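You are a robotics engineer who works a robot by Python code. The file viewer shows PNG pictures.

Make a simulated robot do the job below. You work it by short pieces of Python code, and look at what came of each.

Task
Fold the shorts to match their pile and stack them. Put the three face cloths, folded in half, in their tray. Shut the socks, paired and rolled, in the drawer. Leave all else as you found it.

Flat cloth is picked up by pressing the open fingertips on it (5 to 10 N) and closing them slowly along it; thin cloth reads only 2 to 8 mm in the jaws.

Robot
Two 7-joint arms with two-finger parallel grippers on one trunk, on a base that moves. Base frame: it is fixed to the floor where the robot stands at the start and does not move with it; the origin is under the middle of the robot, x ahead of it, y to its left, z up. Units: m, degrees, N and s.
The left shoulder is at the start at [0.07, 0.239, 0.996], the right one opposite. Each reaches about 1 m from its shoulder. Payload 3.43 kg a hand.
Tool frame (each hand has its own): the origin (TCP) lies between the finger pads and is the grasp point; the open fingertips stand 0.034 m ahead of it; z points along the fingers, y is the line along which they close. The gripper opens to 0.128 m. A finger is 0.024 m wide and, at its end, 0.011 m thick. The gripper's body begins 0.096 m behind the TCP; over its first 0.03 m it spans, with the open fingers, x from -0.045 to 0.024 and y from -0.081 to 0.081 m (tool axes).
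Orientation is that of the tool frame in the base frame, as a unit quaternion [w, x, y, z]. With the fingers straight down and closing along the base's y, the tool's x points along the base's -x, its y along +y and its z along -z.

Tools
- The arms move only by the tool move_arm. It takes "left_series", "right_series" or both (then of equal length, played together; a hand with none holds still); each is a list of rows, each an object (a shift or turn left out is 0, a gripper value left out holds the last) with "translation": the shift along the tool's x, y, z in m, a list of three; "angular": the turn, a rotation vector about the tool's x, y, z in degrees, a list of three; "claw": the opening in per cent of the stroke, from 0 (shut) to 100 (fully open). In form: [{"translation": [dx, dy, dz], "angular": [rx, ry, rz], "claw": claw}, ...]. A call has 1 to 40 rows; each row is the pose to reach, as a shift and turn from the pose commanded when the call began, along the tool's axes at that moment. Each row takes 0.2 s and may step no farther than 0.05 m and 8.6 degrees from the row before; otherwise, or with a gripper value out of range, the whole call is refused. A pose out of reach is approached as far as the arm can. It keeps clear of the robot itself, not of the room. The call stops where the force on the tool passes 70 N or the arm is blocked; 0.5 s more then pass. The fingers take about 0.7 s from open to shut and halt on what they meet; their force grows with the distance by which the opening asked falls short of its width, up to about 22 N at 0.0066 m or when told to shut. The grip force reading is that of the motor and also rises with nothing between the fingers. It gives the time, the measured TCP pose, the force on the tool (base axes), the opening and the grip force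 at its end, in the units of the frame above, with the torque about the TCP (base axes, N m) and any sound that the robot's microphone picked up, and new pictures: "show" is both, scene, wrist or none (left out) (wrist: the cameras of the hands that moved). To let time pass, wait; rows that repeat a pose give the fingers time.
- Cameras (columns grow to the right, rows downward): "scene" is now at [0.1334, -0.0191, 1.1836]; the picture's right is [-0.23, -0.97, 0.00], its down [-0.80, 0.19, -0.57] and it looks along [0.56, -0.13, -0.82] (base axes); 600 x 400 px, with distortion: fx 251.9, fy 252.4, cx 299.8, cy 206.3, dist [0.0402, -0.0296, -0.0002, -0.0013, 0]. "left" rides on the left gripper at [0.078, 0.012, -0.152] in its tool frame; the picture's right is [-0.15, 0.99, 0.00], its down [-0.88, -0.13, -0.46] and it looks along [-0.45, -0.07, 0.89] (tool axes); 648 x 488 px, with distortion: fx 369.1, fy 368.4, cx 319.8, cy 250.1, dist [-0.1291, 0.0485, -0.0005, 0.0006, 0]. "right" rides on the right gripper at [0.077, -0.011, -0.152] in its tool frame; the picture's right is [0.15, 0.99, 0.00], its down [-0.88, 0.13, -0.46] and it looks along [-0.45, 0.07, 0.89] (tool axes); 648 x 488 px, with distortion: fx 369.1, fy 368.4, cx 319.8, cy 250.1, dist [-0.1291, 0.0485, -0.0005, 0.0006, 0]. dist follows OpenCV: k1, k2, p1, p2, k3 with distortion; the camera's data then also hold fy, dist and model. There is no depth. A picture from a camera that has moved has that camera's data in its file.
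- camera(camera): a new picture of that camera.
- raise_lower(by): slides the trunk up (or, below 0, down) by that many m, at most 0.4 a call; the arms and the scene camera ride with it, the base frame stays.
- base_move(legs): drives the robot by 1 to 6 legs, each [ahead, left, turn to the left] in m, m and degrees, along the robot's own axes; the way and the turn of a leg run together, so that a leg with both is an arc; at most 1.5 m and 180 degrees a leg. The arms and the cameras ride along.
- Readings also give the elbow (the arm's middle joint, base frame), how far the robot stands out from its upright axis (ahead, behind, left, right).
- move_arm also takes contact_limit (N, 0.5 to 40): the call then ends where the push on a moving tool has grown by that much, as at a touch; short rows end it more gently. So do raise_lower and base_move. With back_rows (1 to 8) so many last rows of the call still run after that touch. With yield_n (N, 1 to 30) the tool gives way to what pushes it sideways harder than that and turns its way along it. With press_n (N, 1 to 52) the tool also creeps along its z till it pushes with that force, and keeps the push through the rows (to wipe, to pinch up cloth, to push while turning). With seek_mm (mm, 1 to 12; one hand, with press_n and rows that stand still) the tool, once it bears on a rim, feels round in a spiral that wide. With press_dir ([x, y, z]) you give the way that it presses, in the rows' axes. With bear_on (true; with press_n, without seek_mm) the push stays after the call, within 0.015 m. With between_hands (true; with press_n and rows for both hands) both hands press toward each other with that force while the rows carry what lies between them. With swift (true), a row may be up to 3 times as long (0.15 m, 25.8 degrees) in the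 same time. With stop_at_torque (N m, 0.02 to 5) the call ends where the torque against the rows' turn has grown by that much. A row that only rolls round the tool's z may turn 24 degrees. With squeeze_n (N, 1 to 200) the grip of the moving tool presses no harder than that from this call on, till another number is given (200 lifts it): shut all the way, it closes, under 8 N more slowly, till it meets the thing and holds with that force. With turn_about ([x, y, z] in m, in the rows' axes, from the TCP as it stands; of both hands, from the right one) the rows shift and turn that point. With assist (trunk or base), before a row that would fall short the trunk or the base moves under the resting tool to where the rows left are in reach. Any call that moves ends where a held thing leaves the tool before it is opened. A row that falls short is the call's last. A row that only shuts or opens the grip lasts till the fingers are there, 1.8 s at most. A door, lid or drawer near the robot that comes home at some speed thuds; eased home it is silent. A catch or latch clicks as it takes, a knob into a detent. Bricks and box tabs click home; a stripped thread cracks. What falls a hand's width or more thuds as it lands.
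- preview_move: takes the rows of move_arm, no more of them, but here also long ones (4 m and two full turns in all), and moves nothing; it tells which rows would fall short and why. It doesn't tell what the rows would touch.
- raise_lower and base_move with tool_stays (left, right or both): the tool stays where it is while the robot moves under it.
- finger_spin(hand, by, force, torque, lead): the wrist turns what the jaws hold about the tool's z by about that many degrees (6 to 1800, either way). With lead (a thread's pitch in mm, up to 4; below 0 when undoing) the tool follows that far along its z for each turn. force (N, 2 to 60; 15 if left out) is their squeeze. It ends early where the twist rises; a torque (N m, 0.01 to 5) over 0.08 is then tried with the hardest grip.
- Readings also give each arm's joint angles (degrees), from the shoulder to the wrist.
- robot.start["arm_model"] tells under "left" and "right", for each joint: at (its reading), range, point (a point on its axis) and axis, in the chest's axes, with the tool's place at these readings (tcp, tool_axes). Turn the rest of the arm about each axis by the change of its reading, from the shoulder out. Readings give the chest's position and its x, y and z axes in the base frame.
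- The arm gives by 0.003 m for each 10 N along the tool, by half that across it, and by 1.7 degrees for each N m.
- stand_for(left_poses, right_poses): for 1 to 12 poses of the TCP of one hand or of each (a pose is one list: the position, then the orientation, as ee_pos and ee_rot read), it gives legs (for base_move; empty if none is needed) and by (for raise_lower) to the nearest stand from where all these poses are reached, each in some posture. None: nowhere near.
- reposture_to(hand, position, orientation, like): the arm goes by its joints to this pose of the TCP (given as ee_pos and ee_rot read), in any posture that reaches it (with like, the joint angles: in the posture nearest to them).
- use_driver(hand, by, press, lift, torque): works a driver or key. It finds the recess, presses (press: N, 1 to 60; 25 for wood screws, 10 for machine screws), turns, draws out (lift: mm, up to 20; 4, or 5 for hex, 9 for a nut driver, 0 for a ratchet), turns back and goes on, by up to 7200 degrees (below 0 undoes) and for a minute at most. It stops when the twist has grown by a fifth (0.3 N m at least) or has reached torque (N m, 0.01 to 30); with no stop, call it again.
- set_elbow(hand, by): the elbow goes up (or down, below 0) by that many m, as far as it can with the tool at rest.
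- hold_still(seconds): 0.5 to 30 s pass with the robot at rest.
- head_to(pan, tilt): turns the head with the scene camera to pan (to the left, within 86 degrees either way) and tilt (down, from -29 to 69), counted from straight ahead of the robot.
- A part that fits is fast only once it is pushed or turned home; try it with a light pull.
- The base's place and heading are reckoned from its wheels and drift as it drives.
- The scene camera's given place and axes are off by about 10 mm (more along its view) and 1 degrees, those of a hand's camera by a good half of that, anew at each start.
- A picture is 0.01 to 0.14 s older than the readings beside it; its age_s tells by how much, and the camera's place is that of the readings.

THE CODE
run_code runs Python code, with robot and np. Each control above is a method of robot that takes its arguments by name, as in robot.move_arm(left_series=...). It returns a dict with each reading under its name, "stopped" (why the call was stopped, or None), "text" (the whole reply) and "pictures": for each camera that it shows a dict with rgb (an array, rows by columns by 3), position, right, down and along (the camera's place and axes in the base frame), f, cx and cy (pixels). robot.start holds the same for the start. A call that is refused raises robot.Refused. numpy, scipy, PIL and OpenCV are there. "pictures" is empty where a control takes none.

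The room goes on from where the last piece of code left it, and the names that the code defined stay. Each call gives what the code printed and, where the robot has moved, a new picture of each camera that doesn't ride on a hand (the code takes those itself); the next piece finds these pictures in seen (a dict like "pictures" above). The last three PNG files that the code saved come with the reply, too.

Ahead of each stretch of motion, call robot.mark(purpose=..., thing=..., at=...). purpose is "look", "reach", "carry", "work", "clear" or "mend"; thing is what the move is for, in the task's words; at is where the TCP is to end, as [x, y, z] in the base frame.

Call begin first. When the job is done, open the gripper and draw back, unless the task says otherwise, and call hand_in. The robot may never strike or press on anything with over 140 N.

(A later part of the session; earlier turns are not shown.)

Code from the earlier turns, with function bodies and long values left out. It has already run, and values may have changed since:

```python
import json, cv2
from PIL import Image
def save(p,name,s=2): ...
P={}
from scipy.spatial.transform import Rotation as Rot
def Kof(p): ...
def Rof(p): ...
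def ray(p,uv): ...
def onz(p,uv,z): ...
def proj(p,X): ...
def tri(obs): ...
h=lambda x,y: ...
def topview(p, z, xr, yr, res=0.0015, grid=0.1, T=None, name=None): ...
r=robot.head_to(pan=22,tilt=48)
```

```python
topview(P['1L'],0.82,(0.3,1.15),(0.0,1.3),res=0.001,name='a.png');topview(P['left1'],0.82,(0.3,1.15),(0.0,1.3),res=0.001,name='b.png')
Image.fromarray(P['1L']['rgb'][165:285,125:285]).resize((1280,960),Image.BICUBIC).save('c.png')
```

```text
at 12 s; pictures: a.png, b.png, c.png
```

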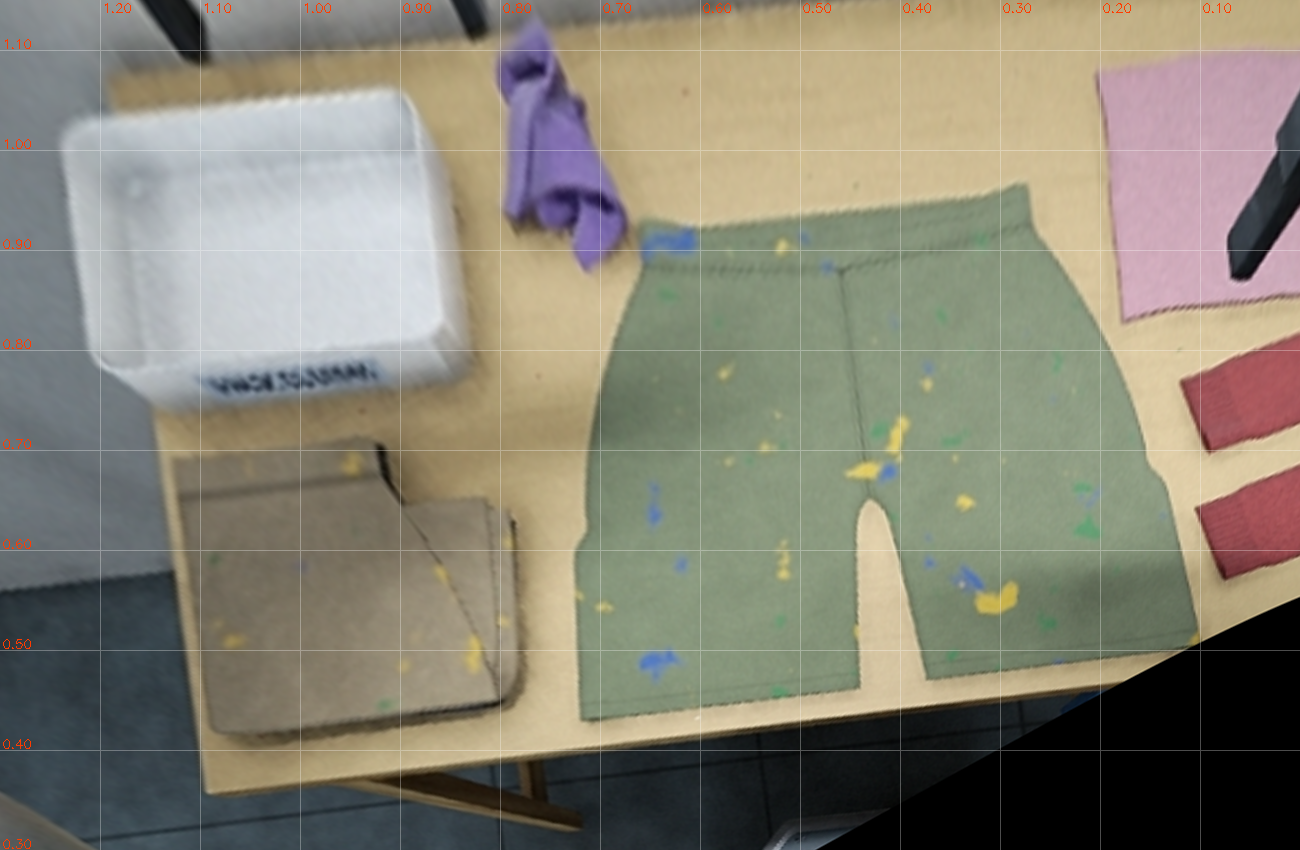

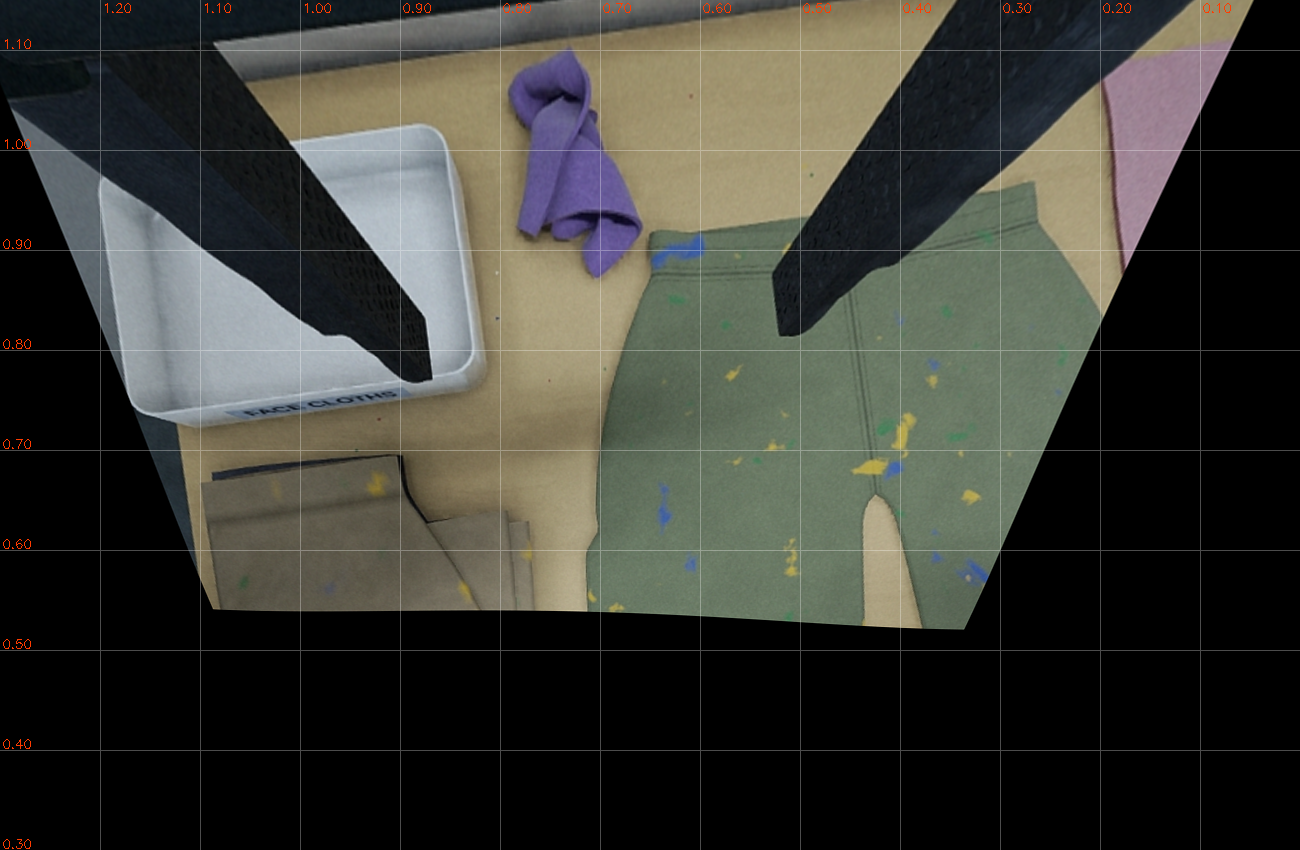

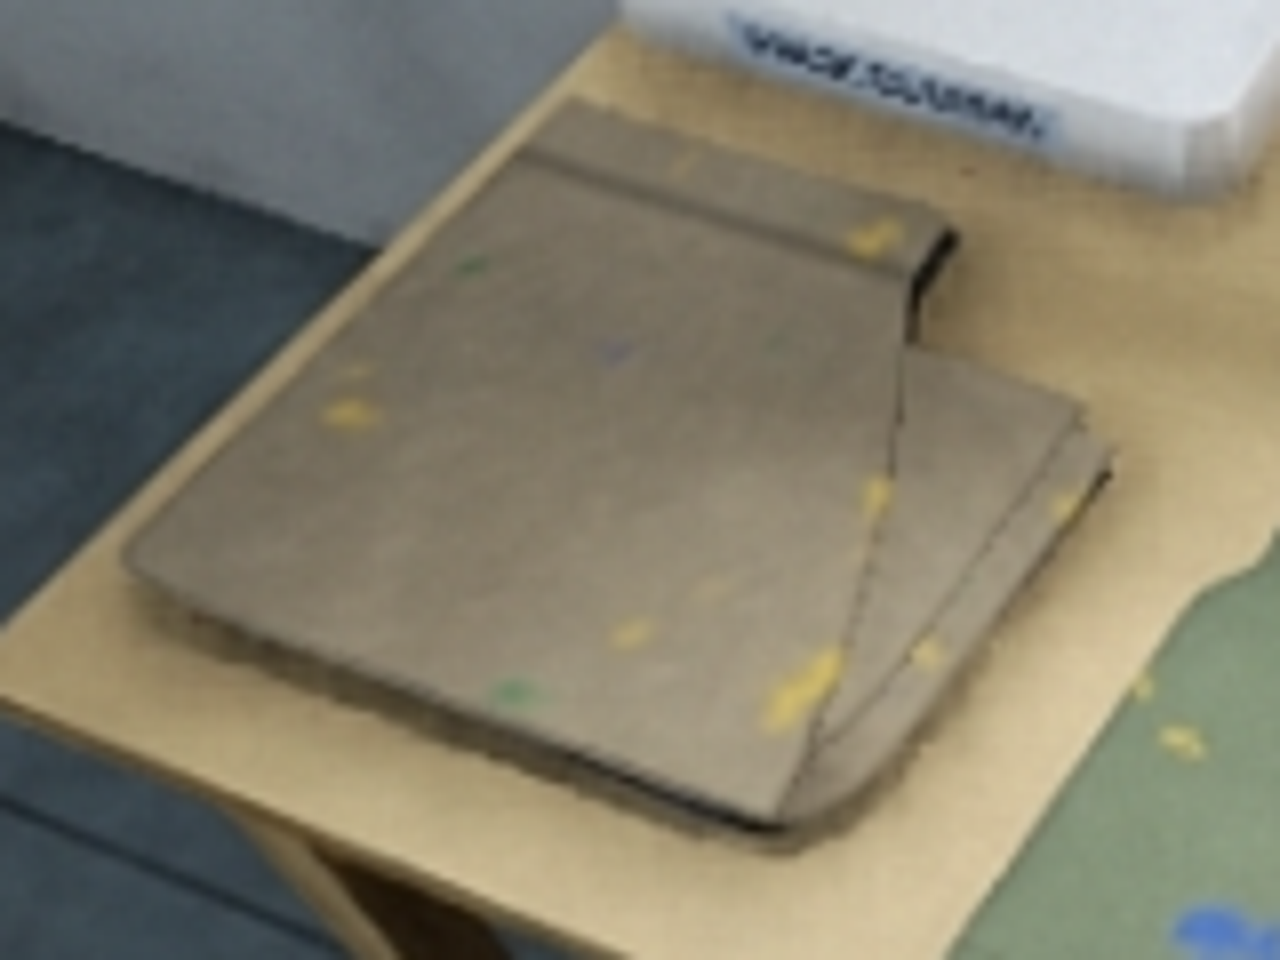

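```python
from scipy.optimize import least_squares
CAM={'0':'scene','L':'scene','R':'scene','1R':'scene','1L':'scene','left0':'left','right0':'right','left1':'left','right1':'right'}
ST={k:(1 if '1' in k else 0) for k in CAM}
res=0.001; xr=(0.35,1.2); yr=(-0.45,1.2)
TV={k:topview(P[k],0.82,xr,yr,res=res,grid=0) for k in CAM}
def px2w(r,c,z=0.82): return np.array([xr[1]-r*res,yr[1]-c*res,z])
def feat(im):
    f=cv2.GaussianBlur(im.astype(np.float32)+8,(0,0),2.0); s=f.sum(2,keepdims=True)
    return np.dstack([f[...,0]/s[...,0]*3,f[...,2]/s[...,0]*3,0.25*np.log(s[...,0])]).astype(np.float32)
F={k:feat(TV[k]) for k in TV}
# landmark seeds (x,y) in 1L / 0 rectification
seeds={'1L':[(0.55,0.305),(0.648,0.335),(0.68,0.435),(0.715,0.403),(0.618,0.212),(0.66,0.217),(0.485,0.64),(0.64,0.645),(0.59,0.516),(0.778,0.575),(0.905,0.63),(0.702,0.532),(0.767,0.373),(0.542,0.697),(0.472,0.373),(0.463,0.44),(0.432,0.718),(0.965,0.274),(0.83,0.177),(1.078,0.203),(0.77,0.118),(0.70,0.09),(0.642,0.103),(0.572,0.075),(0.903,0.518),(0.525,0.252)],
       '0':[(0.51,0.08),(0.88,-0.085),(0.905,-0.353),(1.16,-0.09),(0.70,-0.295),(0.668,-0.27),(0.54,-0.41),(1.14,-0.06),(0.885,-0.11)]}
tracks=[];H=24;S=35
for ref,L in seeds.items():
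    for x,y in L:
        r0=int((xr[1]-x)/res);c0=int((yr[1]-y)/res)
        t=F[ref][r0-H:r0+H+1,c0-H:c0+H+1]
        if t.shape[:2]!=(2*H+1,2*H+1): continue
        tr={ref:proj(P[ref],px2w(r0,c0))[0]}
        for k in CAM:
            if k==ref: continue
            ra=max(r0-H-S,0);ca=max(c0-H-S,0)
            w=F[k][ra:r0+H+S+1,ca:c0+H+S+1]
            m=cv2.matchTemplate(w,t,cv2.TM_CCOEFF_NORMED); _,mx,_,l=cv2.minMaxLoc(m)
            rr=ra+l[1]+H;cc=ca+l[0]+H
            if mx>0.85 and TV[k][rr-H:rr+H,cc-H:cc+H].sum(2).min()>0: tr[k]=proj(P[k],px2w(rr,cc))[0]
        if len(tr)>1: tracks.append((px2w(r0,c0),tr))
print(len(tracks),{k:sum(k in t for _,t in tracks) for k in CAM})
def corr(p,c):
    q=dict(p);R=Rof(p);R2=R@Rot.from_rotvec(c[3:6]).as_matrix()
    q['position']=np.array(p['position'])+R@c[:3];q['right'],q['down'],q['along']=R2.T;return q
def drift(X,d):
    c,s=np.cos(d[2]),np.sin(d[2]);return np.array([c*X[0]-s*X[1]+d[0],s*X[0]+c*X[1]+d[1],X[2]])
ci={'scene':0,'left':6,'right':12}
def resid(v,zfix=None):
    Q={k:corr(P[k],v[ci[CAM[k]]:ci[CAM[k]]+6]) for k in CAM};out=[]
    for i,(X0,tr) in enumerate(tracks):
        X=np.array([v[22+2*i],v[23+2*i],v[21]])
        for k,uv in tr.items():
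            out+=list((proj(Q[k],X if ST[k]==1 else drift(X,v[18:21]))[0]-uv)/0.7)
    sig=np.r_[[.006]*3,[.012]*3,[.0035]*3,[.007]*3,[.0035]*3,[.007]*3,.01,.01,.01]
    out+=list(v[:21]/sig)
    if zfix: out.append((v[21]-zfix)/0.001)
    return np.array(out)
v0=np.r_[np.zeros(21),0.82,np.concatenate([t[0][:2] for t in tracks])]
s=least_squares(resid,v0,loss='soft_l1',x_scale=0.01);v=s.x
print('scene',v[:3],np.degrees(v[3:6]));print('left',v[6:9],np.degrees(v[9:12]));print('right',v[12:15],np.degrees(v[15:18]));print('drift',v[18:21],'z',v[21]);print(np.percentile(abs(s.fun),[50,80,95,100]))
```

```text
33 {'0': 19, 'L': 23, 'R': 10, '1R': 26, '1L': 26, 'left0': 3, 'right0': 0, 'left1': 10, 'right1': 17}
scene [0.0014 0.0017 0.002 ] [-0.8894  0.1807 -0.9329]
left [-0.0006 -0.0013 -0.0006] [ 0.3024  0.5399 -0.0656]
right [-0.0015 -0.0003  0.0057] [ 0.2336 -0.1715  0.0853]
drift [-0.0044 -0.0049  0.0019] z 0.8062423735220199
[0.2457 0.5661 1.1249 2.9943]
at 12 s; pictures: none, as the robot has not moved
```

```python
CAL={c:v[i:i+6].copy() for c,i in ci.items()}; ZT=0.805
def C(p,c): return corr(p,CAL[c])
def cam(c): return C(robot.camera(camera=c)['pictures'][c],c)
Q={k:C(P[k],CAM[k]) for k in CAM}
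e=onz(Q['1L'],[h(241,500),h(1000,800)],0.803); e2=onz(Q['right1'],[(140/1.5,0),(972/1.5,127/1.5)],0.803)
print(e,e2,np.degrees(np.arctan2(e[1,0]-e[0,0],e[0,1]-e[1,1])),np.degrees(np.arctan2(e2[0,0]-e2[1,0],e2[1,1]-e2[0,1])))
TH=np.radians(7.3)
RT=Rot.from_euler('z',TH).as_matrix(); OT=np.array([0.1262,0.4001,0])
def W(X): return np.array(X,float)@RT.T+OT      # table-aligned -> base
def Tb(X): return (np.array(X,float)-OT)@RT     # base -> table-aligned
def tv(p,xr,yr,name,z=None,res=0.001,grid=0.05): return topview(p,ZT if z is None else z,xr,yr,res=res,grid=grid,T=W,name=name)
tv(Q['1L'],(0.25,1.1),(-0.5,0.8),'a.png');tv(Q['right1'],(0.25,1.1),(-0.8,0.5),'b.png');tv(Q['left1'],(0.25,1.1),(-0.5,0.8),'c.png')
```

```text
[[0.3468 1.0778 0.803 ]
 [0.4987 0.1099 0.803 ]] [[ 0.5154 -0.1305  0.803 ]
 [ 0.4182  0.5656  0.803 ]] 8.916410933734918 7.950373553890774
at 12 s; pictures: a.png, b.png, c.png
```

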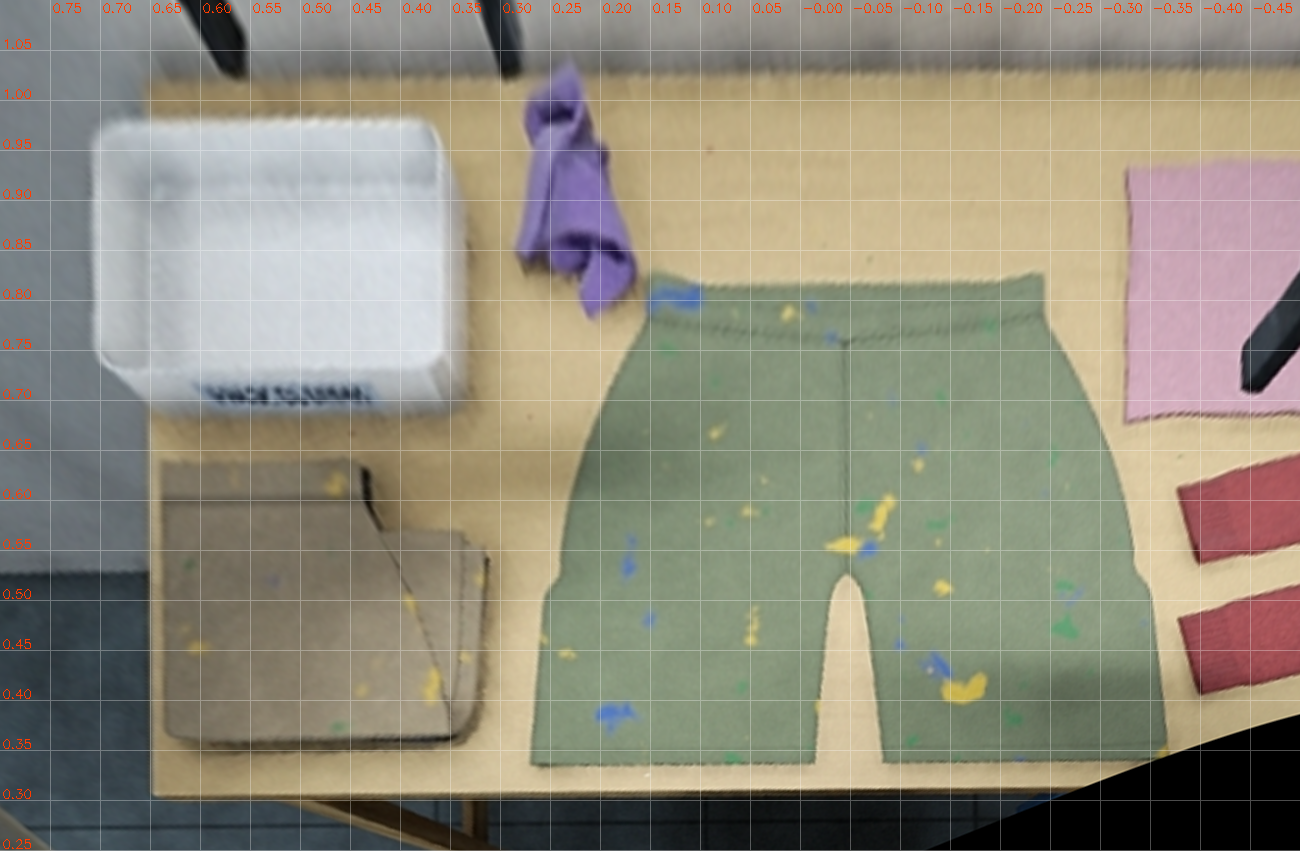

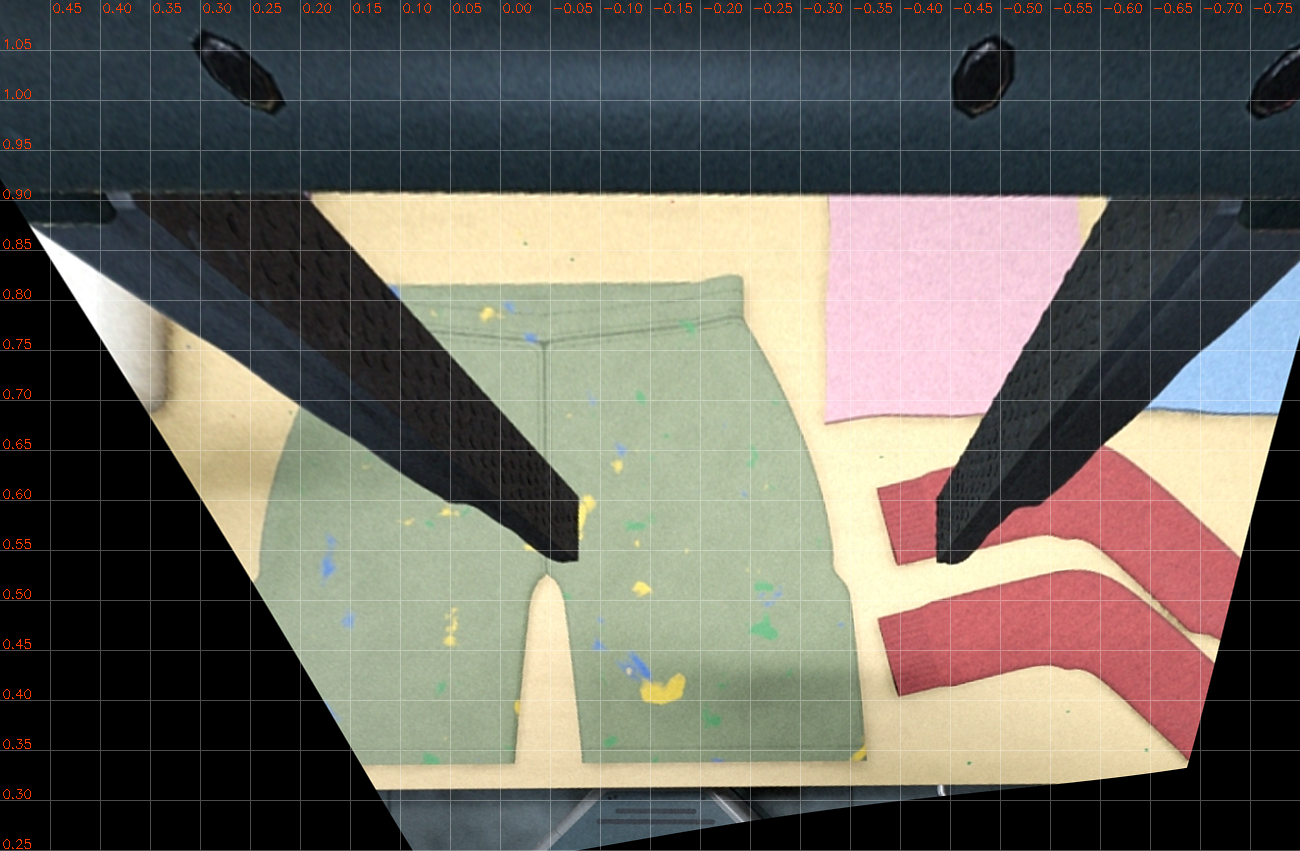

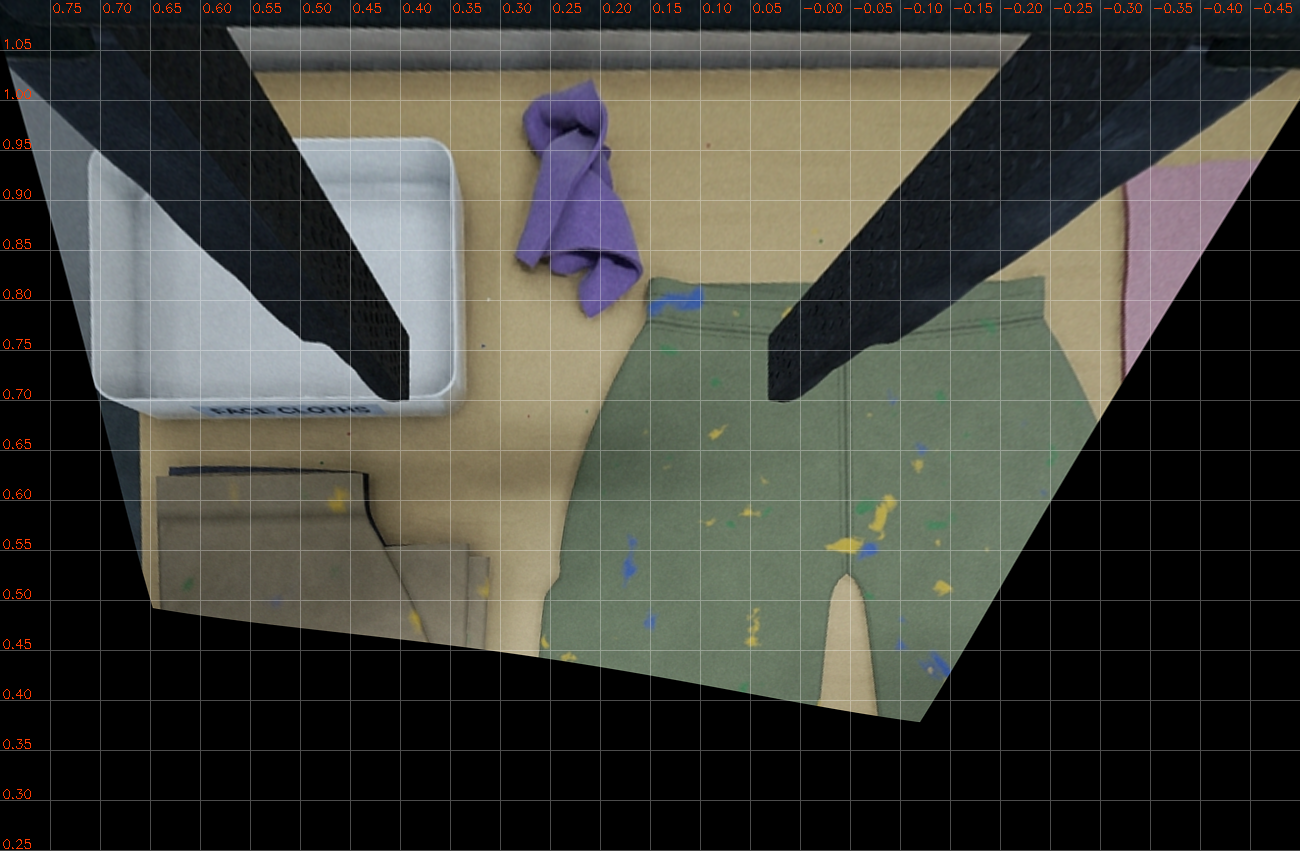

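```python
from scipy.spatial.transform import Slerp
LAST=dict(r)
def upd(r):
    LAST.update({k:v for k,v in r.items() if k not in('pictures',)}); return r
def q2R(q): return Rot.from_quat([q[1],q[2],q[3],q[0]])
def R2q(R): q=R.as_quat(); return [float(q[3]),float(q[0]),float(q[1]),float(q[2])]
RTr=Rot.from_matrix(RT); DOWN=Rot.from_matrix(np.diag([-1,1,-1.]))
def ori(yaw=0,fwd=0,left=0):
    # table axes; yaw about the vertical; then fingers lean to point forward by fwd and to the left by left (degrees)
    return Rot.from_rotvec(np.radians([left,-fwd,0]))*Rot.from_euler('z',yaw,degrees=True)*DOWN
def pose(hand):  # table axes
    return Tb(LAST[hand+'_ee_pos']), RTr.inv()*q2R(LAST[hand+'_ee_rot'])
TIP=0.034
def tip2tcp(t,R): return np.array(t,float)-R.apply([0,0,TIP])
def tip(hand): p,R=pose(hand); return p+R.apply([0,0,TIP])
CMD={hd:pose(hd) for hd in('left','right')}
def rows(hand,path,base=None):
    p0,R0=base or CMD[hand];out=[]
    for w in path:
        d={'translation':[float(x) for x in R0.inv().apply(w[0]-p0)],'angular':[float(x) for x in (R0.inv()*w[1]).as_rotvec(degrees=True)]}
        if len(w)>2 and w[2] is not None: d['claw']=float(np.clip(w[2]/0.128*100,0,100))
        out.append(d)
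    return out
AM=robot.start['arm_model']
def fk(hand,q):
    m=AM[hand];R=np.eye(3);t=np.zeros(3);pts=[]
    for i in range(7):
        pt=np.array(m['point'][i]);a=np.array(m['axis'][i]);a=a/np.linalg.norm(a)
        pts.append(R@pt+t)
        Ri=cv2.Rodrigues(a*np.radians(q[i]-m['at'][i]))[0]
        t=R@(pt-Ri@pt)+t;R=R@Ri
    return R@np.array(m['tcp'])+t, R@np.array(m['tool_axes']).T, np.array(pts)
def chest():
    return Tb(LAST['chest position']), RT.T@np.array(LAST['chest axes']).T
for hd in('left','right'):
    p,R,pts=fk(hd,LAST[hd+'_joint angles']);cp,cR=chest();print(cR@p+cp,pose(hd)[0]);print(pts@cR.T+cp)
def foldpath(g,yc,n,hs=0.9,zend=0.03,o0=(0,0,0),o1=(0,0,0),xe=None):
    rad=g[1]-yc;out=[]
    for s in np.linspace(0,1,n+1):
        a=np.pi*s;o=np.array(o0)*(1-s)+np.array(o1)*s;R=ori(*o)
        t=[g[0] if xe is None else g[0]+(xe-g[0])*s,yc+rad*np.cos(a),ZT+abs(rad)*hs*np.sin(a)+zend*s]
        out.append((tip2tcp(t,R),R))
    return out
gw=np.array([0.785,0.12]);gh=np.array([0.375,0.235]);yc=-0.046
for far,near,ow0,ow1,oh0,oh1 in [('right','left',(0,20,0),(0,20,20),(0,0,0),(0,0,0)),('left','right',(0,25,0),(0,35,0),(0,0,0),(0,0,20))]:
    pw=foldpath(gw,yc,8,o0=ow0,o1=ow1,hs=.8);ph=foldpath(gh,yc,8,o0=oh0,o1=oh1,hs=.8)
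    pw=[(pw[0][0]+[0,0,.1],pw[0][1])]+pw;ph=[(ph[0][0]+[0,0,.1],ph[0][1])]+ph
    try:
        r=robot.preview_move(**{far+'_series':rows(far,pw),near+'_series':rows(near,ph)});print(far,'far:',r['text'])
    except robot.Refused as e: print(e)
```

```text
[0.5953 0.2304 1.1515] [0.5988 0.2298 1.1487]
[[0.0729 0.1642 1.2462]
 [0.0733 0.2404 1.2461]
 [0.165  0.3264 1.273 ]
 [0.4001 0.5029 1.3408]
 [0.4807 0.4269 1.361 ]
 [0.5947 0.2302 1.3875]
 [0.5947 0.2303 1.3325]]
[ 0.4354 -0.2843  1.1506] [ 0.4388 -0.2847  1.1484]
[[ 0.0712 -0.1624  1.2462]
 [ 0.0708 -0.2385  1.2462]
 [ 0.1326 -0.349   1.2682]
 [ 0.3029 -0.5902  1.3303]
 [ 0.3646 -0.4996  1.3558]
 [ 0.4345 -0.2838  1.3866]
 [ 0.4347 -0.2839  1.3316]]
right far: left hand would fall short: row 9, 10 (row 9: joint 2 at its end (1 is at the shoulder); short by 0.019 m and 0.0 degrees; no clear posture reaches the last pose from here; it does with the base 0.0 m ahead and -0.1 to the left; it does with the tool turned by [-30.0, -4.0, 0.0] degrees about the base axes; with assist the robot looks for a place from which the rows are in reach)
left far: right hand would fall short: row 8 (row 8: joint 4 at its end (1 is at the shoulder); short by 0.103 m and 3.0 degrees; another posture of the arm reaches the last pose; with assist the robot looks for a place from which the rows are in reach)
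at 12 s; pictures: scene
```

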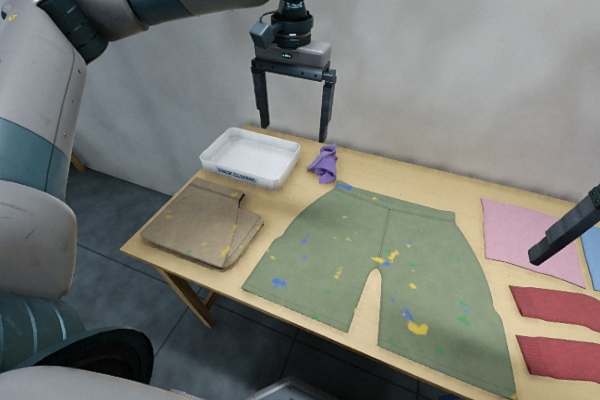

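```python
def fkj(hand,q):
    m=AM[hand];R=np.eye(3);t=np.zeros(3);pts=[];ax=[]
    for i in range(7):
        pt=np.array(m['point'][i]);a=np.array(m['axis'][i]);a=a/np.linalg.norm(a)
        pts.append(R@pt+t);ax.append(R@a)
        Ri=cv2.Rodrigues(a*np.radians(q[i]-m['at'][i]))[0]
        t=R@(pt-Ri@pt)+t;R=R@Ri
    p=R@np.array(m['tcp'])+t;pts=np.array(pts);ax=np.array(ax)
    return p,R@np.array(m['tool_axes']).T,pts,np.vstack([np.cross(ax,p-pts).T,ax.T*0.3])
def ik(hand,q,p,R,it=25):
    q=np.array(q,float);rg=np.array(AM[hand]['range']);lo=rg[:,0]+2;hi=rg[:,1]-2
    for _ in range(it):
        pp,RR,pts,J=fkj(hand,q)
        e=np.r_[p-pp,0.3*cv2.Rodrigues(R@RR.T)[0].ravel()]
        if np.linalg.norm(e)<5e-4:break
        e=e*min(1,0.06/np.linalg.norm(e))
        w=np.ones(7)
        for k in range(2):
            Jw=J*w;dq=w*(Jw.T@np.linalg.solve(Jw@Jw.T+2e-4*np.eye(6),e))
            bad=((q+np.degrees(dq)<lo)|(q+np.degrees(dq)>hi))
            if not bad.any():break
            w[bad]=0
        q=np.clip(q+np.degrees(dq),lo,hi)
    pp,RR,pts,J=fkj(hand,q)
    return q,np.linalg.norm(np.r_[p-pp,0.3*cv2.Rodrigues(R@RR.T)[0].ravel()]),pts,pp
def segd(a,b,c,d):
    s=np.linspace(0,1,9)[:,None];A=a+(b-a)*s;B=c+(d-c)*s
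    return np.linalg.norm(A[:,None]-B[None],axis=2).min()
def caps(pts,p): return [(pts[1],pts[3],.07),(pts[3],pts[5],.055),(pts[5],pts[5]+(p-pts[5])*.6,.08)]
def simpaths(paths,stand,q0=None,verbose=False):
    cp=np.array([stand[0]+.005,stand[1],stand[3]]);cR=Rot.from_euler('z',stand[2],degrees=True).as_matrix()
    q={h_:np.array((q0 or {}).get(h_,LAST[h_+'_joint angles'])) for h_ in paths};worst=0;clr=9;mar=99
    for i in range(len(next(iter(paths.values())))):
        cs={}
        for h_,pa in paths.items():
            q[h_],e,pts,pp=ik(h_,q[h_],cR.T@(pa[i][0]-cp),cR.T@pa[i][1].as_matrix(),it=60 if i==0 else 20);worst=max(worst,e);cs[h_]=caps(pts,pp)
            rg=np.array(AM[h_]['range']);mar=min(mar,(q[h_]-rg[:,0]).min(),(rg[:,1]-q[h_]).min())
            if verbose: print(i,h_,q[h_].round(0),round(e,4),'elbow',(cR@pts[3]+cp).round(2))
        if len(cs)==2:
            c=min(segd(a[0],a[1],b[0],b[1])-a[2]-b[2] for a in cs['left'] for b in cs['right']);clr=min(clr,c)
            if verbose: print('   clr',round(c,3))
    return round(worst,4),round(clr,3),round(mar,1)
import time;t0=time.time()
for far,near,stands,ow0,ow1,oh0,oh1 in [
  ('right','left',[(0,dy,hd,z) for dy in(0,-.1,-.2,-.3) for hd in(0,15,30) for z in(1.246,)],(0,20,0),(0,15,30),(0,0,0),(0,0,20)),
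  ('left','right',[(0,dy,hd,z) for dy in(-.1,0,.1,.2) for hd in(0,-20,-40) for z in(1.246,)],(0,15,0),(0,25,10),(0,0,0),(0,0,30))]:
    pw=foldpath(gw,yc,8,o0=ow0,o1=ow1,hs=.8);ph=foldpath(gh,yc,8,o0=oh0,o1=oh1,hs=.8)
    for st in stands: print(far,st,simpaths({far:pw,near:ph},st))
print(time.time()-t0)
```

```text
right (0, 0, 0, 1.246) (np.float64(0.2361), np.float64(-0.006), np.float64(2.0))
right (0, 0, 15, 1.246) (np.float64(0.2011), np.float64(0.053), np.float64(2.0))
right (0, 0, 30, 1.246) (np.float64(0.2611), np.float64(0.061), np.float64(2.0))
right (0, -0.1, 0, 1.246) (np.float64(0.042), np.float64(-0.04), np.float64(2.0))
right (0, -0.1, 15, 1.246) (np.float64(0.1308), np.float64(0.047), np.float64(2.0))
right (0, -0.1, 30, 1.246) (np.float64(0.1859), np.float64(0.064), np.float64(2.0))
right (0, -0.2, 0, 1.246) (np.float64(0.1987), np.float64(-0.032), np.float64(2.1))
right (0, -0.2, 15, 1.246) (np.float64(0.0373), np.float64(0.001), np.float64(2.0))
right (0, -0.2, 30, 1.246) (np.float64(0.1228), np.float64(0.06), np.float64(2.0))
right (0, -0.3, 0, 1.246) (np.float64(0.3606), np.float64(0.011), np.float64(2.7))
right (0, -0.3, 15, 1.246) (np.float64(0.1308), np.float64(0.03), np.float64(4.7))
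right (0, -0.3, 30, 1.246) (np.float64(0.1848), np.float64(-0.101), np.float64(2.0))
left (0, -0.1, 0, 1.246) (np.float64(0.1448), np.float64(-0.032), np.float64(2.1))
left (0, -0.1, -20, 1.246) (np.float64(0.3207), np.float64(0.048), np.float64(2.0))
left (0, -0.1, -40, 1.246) (np.float64(0.2378), np.float64(0.037), np.float64(2.0))
left (0, 0, 0, 1.246) (np.float64(0.0775), np.float64(-0.022), np.float64(2.0))
left (0, 0, -20, 1.246) (np.float64(0.1585), np.float64(0.027), np.float64(2.0))
left (0, 0, -40, 1.246) (np.float64(0.176), np.float64(0.058), np.float64(2.0))
left (0, 0.1, 0, 1.246) (np.float64(0.2506), np.float64(0.009), np.float64(2.0))
left (0, 0.1, -20, 1.246) (np.float64(0.0167), np.float64(0.016), np.float64(3.2))
left (0, 0.1, -40, 1.246) (np.float64(0.0819), np.float64(0.053), np.float64(2.0))
left (0, 0.2, 0, 1.246) (np.float64(0.3477), np.float64(0.012), np.float64(2.0))
left (0, 0.2, -20, 1.246) (np.float64(0.2169), np.float64(0.065), np.float64(4.6))
left (0, 0.2, -40, 1.246) (np.float64(0.1552), np.float64(0.037), np.float64(2.0))
1.5968258380889893
at 12 s; pictures: none, as the robot has not moved
```

```python
pw=foldpath(gw,yc,8,o0=(0,20,0),o1=(0,15,30),hs=.8);ph=foldpath(gh,yc,8,o0=(0,0,0),o1=(0,0,20),hs=.8)
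print(simpaths({'right':pw,'left':ph},(0,-.2,15,1.246),verbose=True))
pw=foldpath(gw,yc,8,o0=(0,15,0),o1=(0,25,10),hs=.8);ph=foldpath(gh,yc,8,o0=(0,0,0),o1=(0,0,30),hs=.8)
print(simpaths({'left':pw,'right':ph},(0,.1,-20,1.246),verbose=True))
print(robot.stand_for(left_poses=[list(W(p))+R2q(RTr*R) for p,R in pw],right_poses=[list(W(p))+R2q(RTr*R) for p,R in ph]))
```

```text
0 right [  75.  -19.  -98.   19. -110.   62. -119.] 0.0266 elbow [ 0.45 -0.15  1.14]
0 left [  79.   60. -106.  120.   72.  -71.   49.] 0.0 elbow [0.14 0.45 1.19]
   clr 0.166
1 right [  79.  -21.  -94.   12. -106.   65. -127.] 0.0006 elbow [ 0.45 -0.14  1.17]
1 left [  88.   59. -102.  127.   79.  -82.   55.] 0.0 elbow [0.16 0.45 1.23]
   clr 0.167
2 right [  84.   -3.  -93.   46. -107.   69. -112.] 0.0 elbow [ 0.53 -0.25  1.2 ]
2 left [ 95.  50. -98. 133.  88. -90.  67.] 0.0 elbow [0.21 0.42 1.27]
   clr 0.178
3 right [  86.    9.  -92.   63. -106.   69. -108.] 0.0003 elbow [ 0.55 -0.34  1.22]
3 left [100.  35. -94. 134.  97. -93.  83.] 0.0 elbow [0.3  0.36 1.31]
   clr 0.175
4 right [  86.   20.  -90.   75. -105.   68. -107.] 0.0001 elbow [ 0.56 -0.42  1.22]
4 left [103.  17. -92. 129. 102. -94.  96.] 0.0 elbow [0.38 0.24 1.34]
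   clr 0.172
5 right [  84.   30.  -89.   83. -104.   64. -110.] 0.0002 elbow [ 0.55 -0.49  1.21]
5 left [103.  -1. -93. 119. 103. -93. 103.] 0.0 elbow [0.42 0.12 1.34]
   clr 0.103
6 right [  80.   38.  -88.   86. -103.   59. -115.] 0.0002 elbow [ 0.53 -0.55  1.19]
6 left [100. -15. -97. 106. 100. -93. 105.] 0.0 elbow [0.43 0.01 1.31]
   clr 0.026
7 right [  75.   43.  -87.   86. -100.   52. -121.] 0.0001 elbow [ 0.52 -0.59  1.16]
7 left [  73.  -20.  -89.   97.   79. -113.  103.] 0.02 elbow [ 0.41 -0.03  1.14]
   clr 0.001
8 right [  70.   44.  -86.   83.  -97.   45. -128.] 0.0001 elbow [ 0.5  -0.6   1.13]
8 left [  62.  -20.  -93.   92.   66. -113.   97.] 0.0373 elbow [ 0.38 -0.04  1.06]
   clr 0.026
(np.float64(0.0373), np.float64(0.001), np.float64(2.0))
0 left [  80.   37. -103.   82.   69.  -66.   73.] 0.0003 elbow [0.56 0.4  1.18]
0 right [  65.  -20.  -99.   94. -113.   92.  -84.] 0.0004 elbow [ 0.38 -0.1   1.08]
   clr 0.031
1 left [  85.   37. -102.   86.   70.  -71.   75.] 0.0 elbow [0.57 0.39 1.21]
1 right [  71.  -16.  -89.  104. -107.   96.  -81.] 0.0 elbow [ 0.39 -0.14  1.11]
   clr 0.016
2 left [  89.   33. -101.   85.   72.  -76.   77.] 0.0 elbow [0.57 0.36 1.23]
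2 right [  75.   -7.  -80.  115. -100.   99.  -80.] 0.0 elbow [ 0.4  -0.21  1.15]
   clr 0.065
3 left [  91.   26. -100.   80.   73.  -80.   78.] 0.0001 elbow [0.58 0.31 1.25]
3 right [ 77.   6. -71. 125. -92. 100. -84.] 0.0 elbow [ 0.38 -0.31  1.17]
   clr 0.135
4 left [  91.   16. -100.   72.   74.  -82.   78.] 0.0002 elbow [0.57 0.24 1.25]
4 right [ 76.  23. -63. 129. -85. 100. -96.] 0.0 elbow [ 0.31 -0.42  1.16]
   clr 0.158
5 left [  90.    6. -100.   60.   73.  -82.   76.] 0.0003 elbow [0.56 0.17 1.24]
5 right [  70.   40.  -57.  128.  -82.   98. -114.] 0.0 elbow [ 0.21 -0.5   1.15]
   clr 0.159
6 left [  87.   -4. -101.   44.   72.  -80.   72.] 0.0005 elbow [0.53 0.1  1.22]
6 right [  61.   52.  -54.  121.  -82.   94. -134.] 0.0 elbow [ 0.12 -0.54  1.13]
   clr 0.167
7 left [  82.  -17. -102.   19.   71.  -75.   62.] 0.0002 elbow [0.47 0.02 1.18]
7 right [  52.   58.  -53.  112.  -83.   88. -152.] 0.0 elbow [ 0.06 -0.55  1.11]
   clr 0.178
8 left [ 76. -17. -90.  19.  55. -73.  63.] 0.0167 elbow [0.46 0.02 1.15]
8 right [  44.   57.  -55.  103.  -84.   81. -164.] 0.0 elbow [ 0.05 -0.54  1.08]
   clr 0.192
(np.float64(0.0167), np.float64(0.016), np.float64(3.2))
{'stopped': None, 'text': 'legs: [[0.075, 0.075, 0.0], [0.0, 0.0, -15.0]]\nby: -0.1', 'legs': [[0.075, 0.075, 0.0], [0.0, 0.0, -15.0]], 'by': -0.1, 'pictures': {}}
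at 12 s; pictures: scene
```

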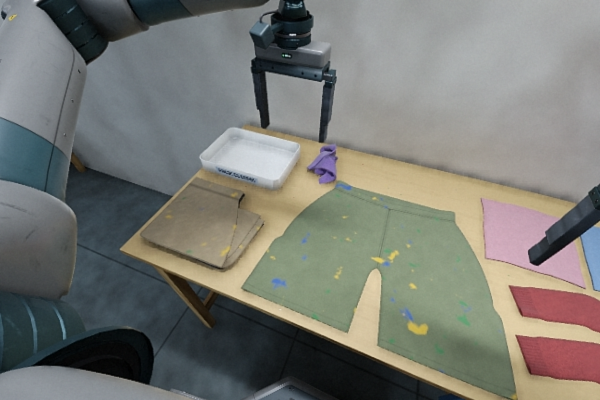

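```python
def prev(paths,stand=None):
    # emulate another stand (x,y,heading,chest z in table axes) by moving the targets
    kw={}
    for h_,pa in paths.items():
        if stand is not None:
            bx=Tb(list(LAST['robot x, y, heading'][:2])+[0]);bh=LAST['robot x, y, heading'][2]-np.degrees(TH)
            Rz=Rot.from_euler('z',bh-stand[2],degrees=True)
            pa=[(Rz.apply(w[0]-[stand[0],stand[1],stand[3]])+[bx[0],bx[1],LAST['chest position'][2]],Rz*w[1]) for w in pa]
        kw[h_+'_series']=rows(h_,pa)
    try: return robot.preview_move(**kw)['text']
    except robot.Refused as e: return 'REF '+str(e)
print(prev({'left':[(np.array([.55,0.02,.95]),ori())],'right':[(np.array([.55,-0.02,.95]),ori())]}))
def up(pa,d=.1): return [(pa[0][0]+[0,0,d],pa[0][1])]+pa
for st in [(0,0,0,1.246),(0.04,-.1,0,1.246),(0.04,-.1,10,1.246),(0.04,-.1,10,1.18),(0.04,-.15,10,1.246),(0.04,-.15,20,1.246),(0.04,-.1,20,1.246),(0.04,-.1,5,1.32)]:
    pw=foldpath(gw,yc,8,o0=(0,8,0),o1=(0,10,25),hs=.8);ph=foldpath(gh,yc,8,o0=(0,0,0),o1=(0,0,10),hs=.8)
    print(st,prev({'right':up(pw),'left':up(ph)},st)[:420]);print()
```

```text
left hand would fall short: row 1 (row 1: the arm would meet the other arm; short by 0.031 m and 0.0 degrees; another posture of the arm reaches the last pose; with assist the robot looks for a place from which the rows are in reach)
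right hand would fall short: row 1 (row 1: the arm would meet the other arm; short by 0.025 m and 0.0 degrees; another posture of the arm reaches the last pose; with assist the robot looks for a place from which the rows are in reach)
(0, 0, 0, 1.246) left hand would fall short: row 9, 10 (row 9: joint 2 at its end (1 is at the shoulder); short by 0.078 m and 1.0 degrees; no clear posture reaches the last pose from here; it does with the base 0.0 m ahead and -0.1 to the left; with assist the robot looks for a place from which the rows are in reach)
right hand would fall short: row 2, 3 (row 2: joint 2 at its end (1 is at the shoulder); short by 0.078 m and 0.0 deg

(0.04, -0.1, 0, 1.246) left hand would fall short: row 1, 2, 3, 4, 5, 6, 7, 8, 9 (row 1: joint 4 at its end (1 is at the shoulder); short by 0.046 m and 0.0 degrees; another posture of the arm reaches the last pose; with assist the robot looks for a place from which the rows are in reach)
right hand would fall short: row 1, 2, 3 (row 1: joint 2 at its end (1 is at the shoulder); short by 0.031 m and 0.0 degrees; another posture of the arm 

(0.04, -0.1, 10, 1.246) left hand would fall short: row 4, 5, 9, 10 (row 4: joint 4 at its end (1 is at the shoulder); short by 0.05 m and 1.0 degrees; no clear posture reaches the last pose from here; it does with the base -0.071 m ahead and -0.071 to the left; it does with the tool turned by [-30.0, 2.0, 0.0] degrees about the base axes; with assist the robot looks for a place from which the rows are in reach)

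(0.04, -0.1, 10, 1.18) left hand would fall short: row 4, 9, 10 (row 4: joint 4 at its end (1 is at the shoulder); short by 0.086 m and 2.0 degrees; no clear posture reaches the last pose from here; it does with the base -0.071 m ahead and -0.071 to the left; it does with the tool turned by [-30.0, 2.0, 0.0] degrees about the base axes; with assist the robot looks for a place from which the rows are in reach)

(0.04, -0.15, 10, 1.246) left hand would fall short: row 4, 5, 10 (row 4: joint 4 at its end (1 is at the shoulder); short by 0.013 m and 0.0 degrees; no clear posture reaches the last pose from here; it does with the base -0.071 m ahead and -0.071 to the left; it does with the tool turned by [-15.0, 1.0, 0.0] degrees about the base axes; with assist the robot looks for a place from which the rows are in reach)
right hand would fall short: r

(0.04, -0.15, 20, 1.246) left hand would fall short: row 9, 10 (row 9: joint 2 at its end (1 is at the shoulder); short by 0.081 m and 2.0 degrees; no clear posture reaches the last pose from here; it does with the base -0.071 m ahead and -0.071 to the left; it does with the tool turned by [-29.0, 7.0, 0.0] degrees about the base axes; with assist the robot looks for a place from which the rows are in reach)

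(0.04, -0.1, 20, 1.246) left hand would fall short: row 8, 9, 10 (row 8: joint 2 at its end (1 is at the shoulder); short by 0.043 m and 0.0 degrees; no clear posture reaches the last pose from here; it does with the base -0.141 m ahead and -0.141 to the left; with assist the robot looks for a place from which the rows are in reach)

(0.04, -0.1, 5, 1.32) left hand would fall short: row 4, 5, 6, 9, 10 (row 4: joint 4 at its end (1 is at the shoulder); short by 0.056 m and 1.0 degrees; no clear posture reaches the last pose from here; it does with the base -0.071 m ahead and -0.071 to the left; it does with the tool turned by [-15.0, -1.0, 0.0] degrees about the base axes; with assist the robot looks for a place from which the rows are in reach)
right hand would fall s
at 12 s; pictures: scene
```

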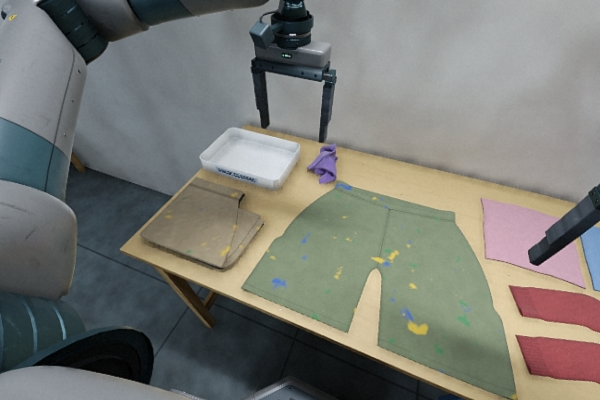

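```python
from scipy.interpolate import PchipInterpolator
def sync():
    for hd in('left','right'): CMD[hd]=pose(hd)
def wp(x,y,z,yaw=0,fwd=0,left=0,w=None):
    R=ori(yaw,fwd,left);return (tip2tcp([x,y,z],R),R,w)
def plan(paths,v=0.04,wv=7.5,start=None,ease=True,nmin=2):
    # paths: hand -> waypoints (equal count); smooth, eased, within the row limits
    hs=list(paths);K=len(paths[hs[0]]);full={}
    for h_ in hs:
        p0,R0=(start or CMD)[h_][:2];w0=LAST[h_+'_gripper_width'] if GW[h_] is None else GW[h_]
        L=[(p0,R0,w0)]
        for w in paths[h_]: L.append((w[0],w[1],L[-1][2] if len(w)<3 or w[2] is None else w[2]))
        full[h_]=L
    seg=[max(max(np.linalg.norm(full[h_][i+1][0]-full[h_][i][0])/v,np.degrees((full[h_][i].__getitem__(1).inv()*full[h_][i+1][1]).magnitude())/wv,abs(full[h_][i+1][2]-full[h_][i][2])/0.03,0.3) for h_ in hs) for i in range(K)]
    t=np.r_[0,np.cumsum(seg)];n=max(nmin,int(np.ceil(t[-1]))+(2 if ease else 0))
    while True:
        sp=np.ones(n)
        if ease and n>=5: sp[0]=sp[-1]=.35;sp[1]=sp[-2]=.75
        u=np.cumsum(sp)/sp.sum()*t[-1];u[-1]=t[-1];out={};ok=True
        for h_ in hs:
            L=full[h_];pp=PchipInterpolator(t,np.array([l[0] for l in L]))(u);RR=Slerp(t,Rot.concatenate([l[1] for l in L]))(np.clip(u,0,t[-1]));ww=np.interp(u,t,[l[2] for l in L])
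            chg=any(abs(l[2]-L[0][2])>1e-6 for l in L)
            out[h_]=[(pp[i],RR[i],ww[i] if chg else None) for i in range(n)]
            pr=L[0]
            for o in out[h_]:
                if np.linalg.norm(o[0]-pr[0])>0.049 or np.degrees((pr[1].inv()*o[1]).magnitude())>8.4: ok=False
                pr=o
        if ok: return out
        n+=1
GW={'left':0.128,'right':0.128}
def brief(r):
    s='t=%.1f stopped=%s'%(r['time'],r['stopped'])
    for hd in('left','right'):
        s+='\n %s tip %s F %s w %.4f g %.1f q %s'%(hd,tip(hd),r[hd+'_ft_force'],r[hd+'_gripper_width'],r[hd+'_grip_force'],np.round(r[hd+'_joint angles']).astype(int))
    known=('time','left_','right_','trunk','robot x','stands','chest','head pan')
    ex=[l for l in r['text'].split('\n') if not l.startswith(known)]
    print(s,*ex,sep='\n ')
def run(pl,quiet=False,**kw):
    n=len(next(iter(pl.values())));i=0
    while i<n:
        m=n-i if n-i<=40 else min(40,(n-i+1)//2)
        r=upd(robot.move_arm(**{h_+'_series':rows(h_,pa[i:i+m]) for h_,pa in pl.items()},**kw))
        for h_,pa in pl.items():
            ws=[w[2] for w in pa[i:i+m] if len(w)>2 and w[2] is not None]
            if ws: GW[h_]=ws[-1]
        sync();i+=m
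        if r['stopped']: break
    if not quiet: brief(r)
    return r
def go(left=None,right=None,v=0.04,wv=7.5,check=True,ease=True,nmin=2,**kw):
    pl=plan({h_:p for h_,p in(('left',left),('right',right)) if p},v=v,wv=wv,ease=ease,nmin=nmin)
    if check:
        n=len(next(iter(pl.values())));st=int(np.ceil(n/40));t=prev({h_:p[::-1][::st][::-1] for h_,p in pl.items()})
        if 'short' in t or 'REF' in t: raise RuntimeError(t)
    return run(pl,**kw)
def basepose():
    b=LAST['robot x, y, heading'];p=Tb([b[0],b[1],0]);return np.array([p[0],p[1],b[2]-np.degrees(TH)])
def leg_to(x,y,hd):
    b=basepose();d=Rot.from_euler('z',-b[2],degrees=True).apply([x-b[0],y-b[1],0])[:2];a=np.radians(hd-b[2])
    if abs(a)>1e-4:
        M=np.array([[np.sin(a),-(1-np.cos(a))],[1-np.cos(a),np.sin(a)]])/a;d=np.linalg.solve(M,d)
    return [float(d[0]),float(d[1]),float(hd-b[2])]
def drive(x,y,hd,**kw):
    r=upd(robot.base_move(legs=[leg_to(x,y,hd)],**kw));sync();brief(r);print(' base',basepose());return r
def mark(purpose,thing,at): robot.mark(purpose=purpose,thing=thing,at=[float(x) for x in W(at)])
yc=-0.046
def f1(hl=15,hr=45):
    rw,rh=0.19,0.285
    RA=[wp(.75,.155,ZT+.1,-110),wp(.75,.155,ZT,-110),wp(.748,.135,ZT+.06,-107,0,4),wp(.745,yc+.15,ZT+.105,-103,0,12)]
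    LA=[wp(.39,.25,ZT+.1,-90),wp(.39,.25,ZT,-90),wp(.395,.21,ZT+.11,-90,0,0),wp(.40,yc+.15,ZT+.22,-90,0,0)]
    RB=[wp(.745,yc-.15,ZT+.105,-103,0,12),wp(.745,yc-.175,ZT+.07,-95,0,hr*.7),wp(.745,yc-.19,ZT+.03,-85,0,hr)]
    LB=[wp(.40,yc-.15,ZT+.22,-90,0,0),wp(.395,yc-.24,ZT+.12,-90,0,hl*.6),wp(.40,yc-.285,ZT+.03,-90,0,hl)]
    return RA,LA,RB,LB
RA,LA,RB,LB=f1()
for dy,hd in[(.07,8),(.05,8),(.07,3),(.04,12),(.10,0)]:
    a=(.03,dy,hd,1.246);b=(.03,dy-.3,hd,1.246)
    sh=lambda L:[(w[0]+[0,.3,0],w[1]) for w in L]
    print(a,prev({'right':RA+sh(RB),'left':LA+sh(LB)},a)[:500]);print()
```

```text
(0.03, 0.07, 8, 1.246) every row is in reach

(0.03, 0.05, 8, 1.246) every row is in reach

(0.03, 0.07, 3, 1.246) every row is in reach

(0.03, 0.04, 12, 1.246) every row is in reach

(0.03, 0.1, 0, 1.246) every row is in reach
at 12 s; pictures: scene
```

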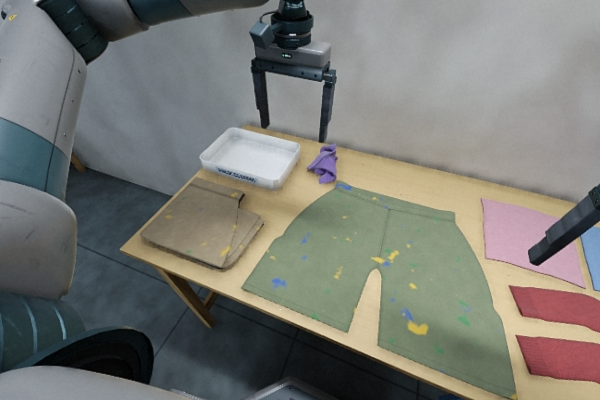

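```python
mark("reach","shorts",[.39,.25,ZT+.065])
drive(.03,.10,0)
r=go(left=[wp(.42,.27,ZT+.14,-75,w=.06),wp(.39,.25,ZT+.03,-90,w=.05)],right=[wp(.72,.11,ZT+.15,-90,w=.06),wp(.75,.155,ZT+.03,-110,w=.05)],v=.045,wv=8)
A={c:cam(c) for c in('scene','left','right')}
save(A['left'],'a.png',1.5);save(A['right'],'b.png',1.5);tv(A['scene'],(0.25,1.1),(-0.5,0.8),'c.png')
```

```text
t=14.3 stopped=None
 left tip [0.6279 0.3334 1.1151] F [-0.6, 0.4, -0.2] w 0.1280 g 0.0 q [106  42 -92 101 104 -97  60]
 right tip [ 0.4702 -0.1819  1.1144] F [0.6, 0.7, 1.1] w 0.1280 g 0.1 q [ 110   59  -88  130  -70   98 -108]
 base [ 0.0322  0.1018 -0.3   ]
t=19.0 stopped=None
 left tip [0.3896 0.2509 0.8351] F [0.0, 0.1, 0.1] w 0.0498 g 0.1 q [  77   38 -106  141   65  -84   16]
 right tip [0.7496 0.1559 0.8361] F [0.2, -0.2, 0.4] w 0.0498 g 0.1 q [  84   -2 -104   51  -86   75  -17]
 left joints allow a turn about the tool's z of: [210.0, -170.0]
 right joints allow a turn about the tool's z of: [190.0, -150.0]
at 19 s; pictures: scene, a.png, b.png, c.png
```

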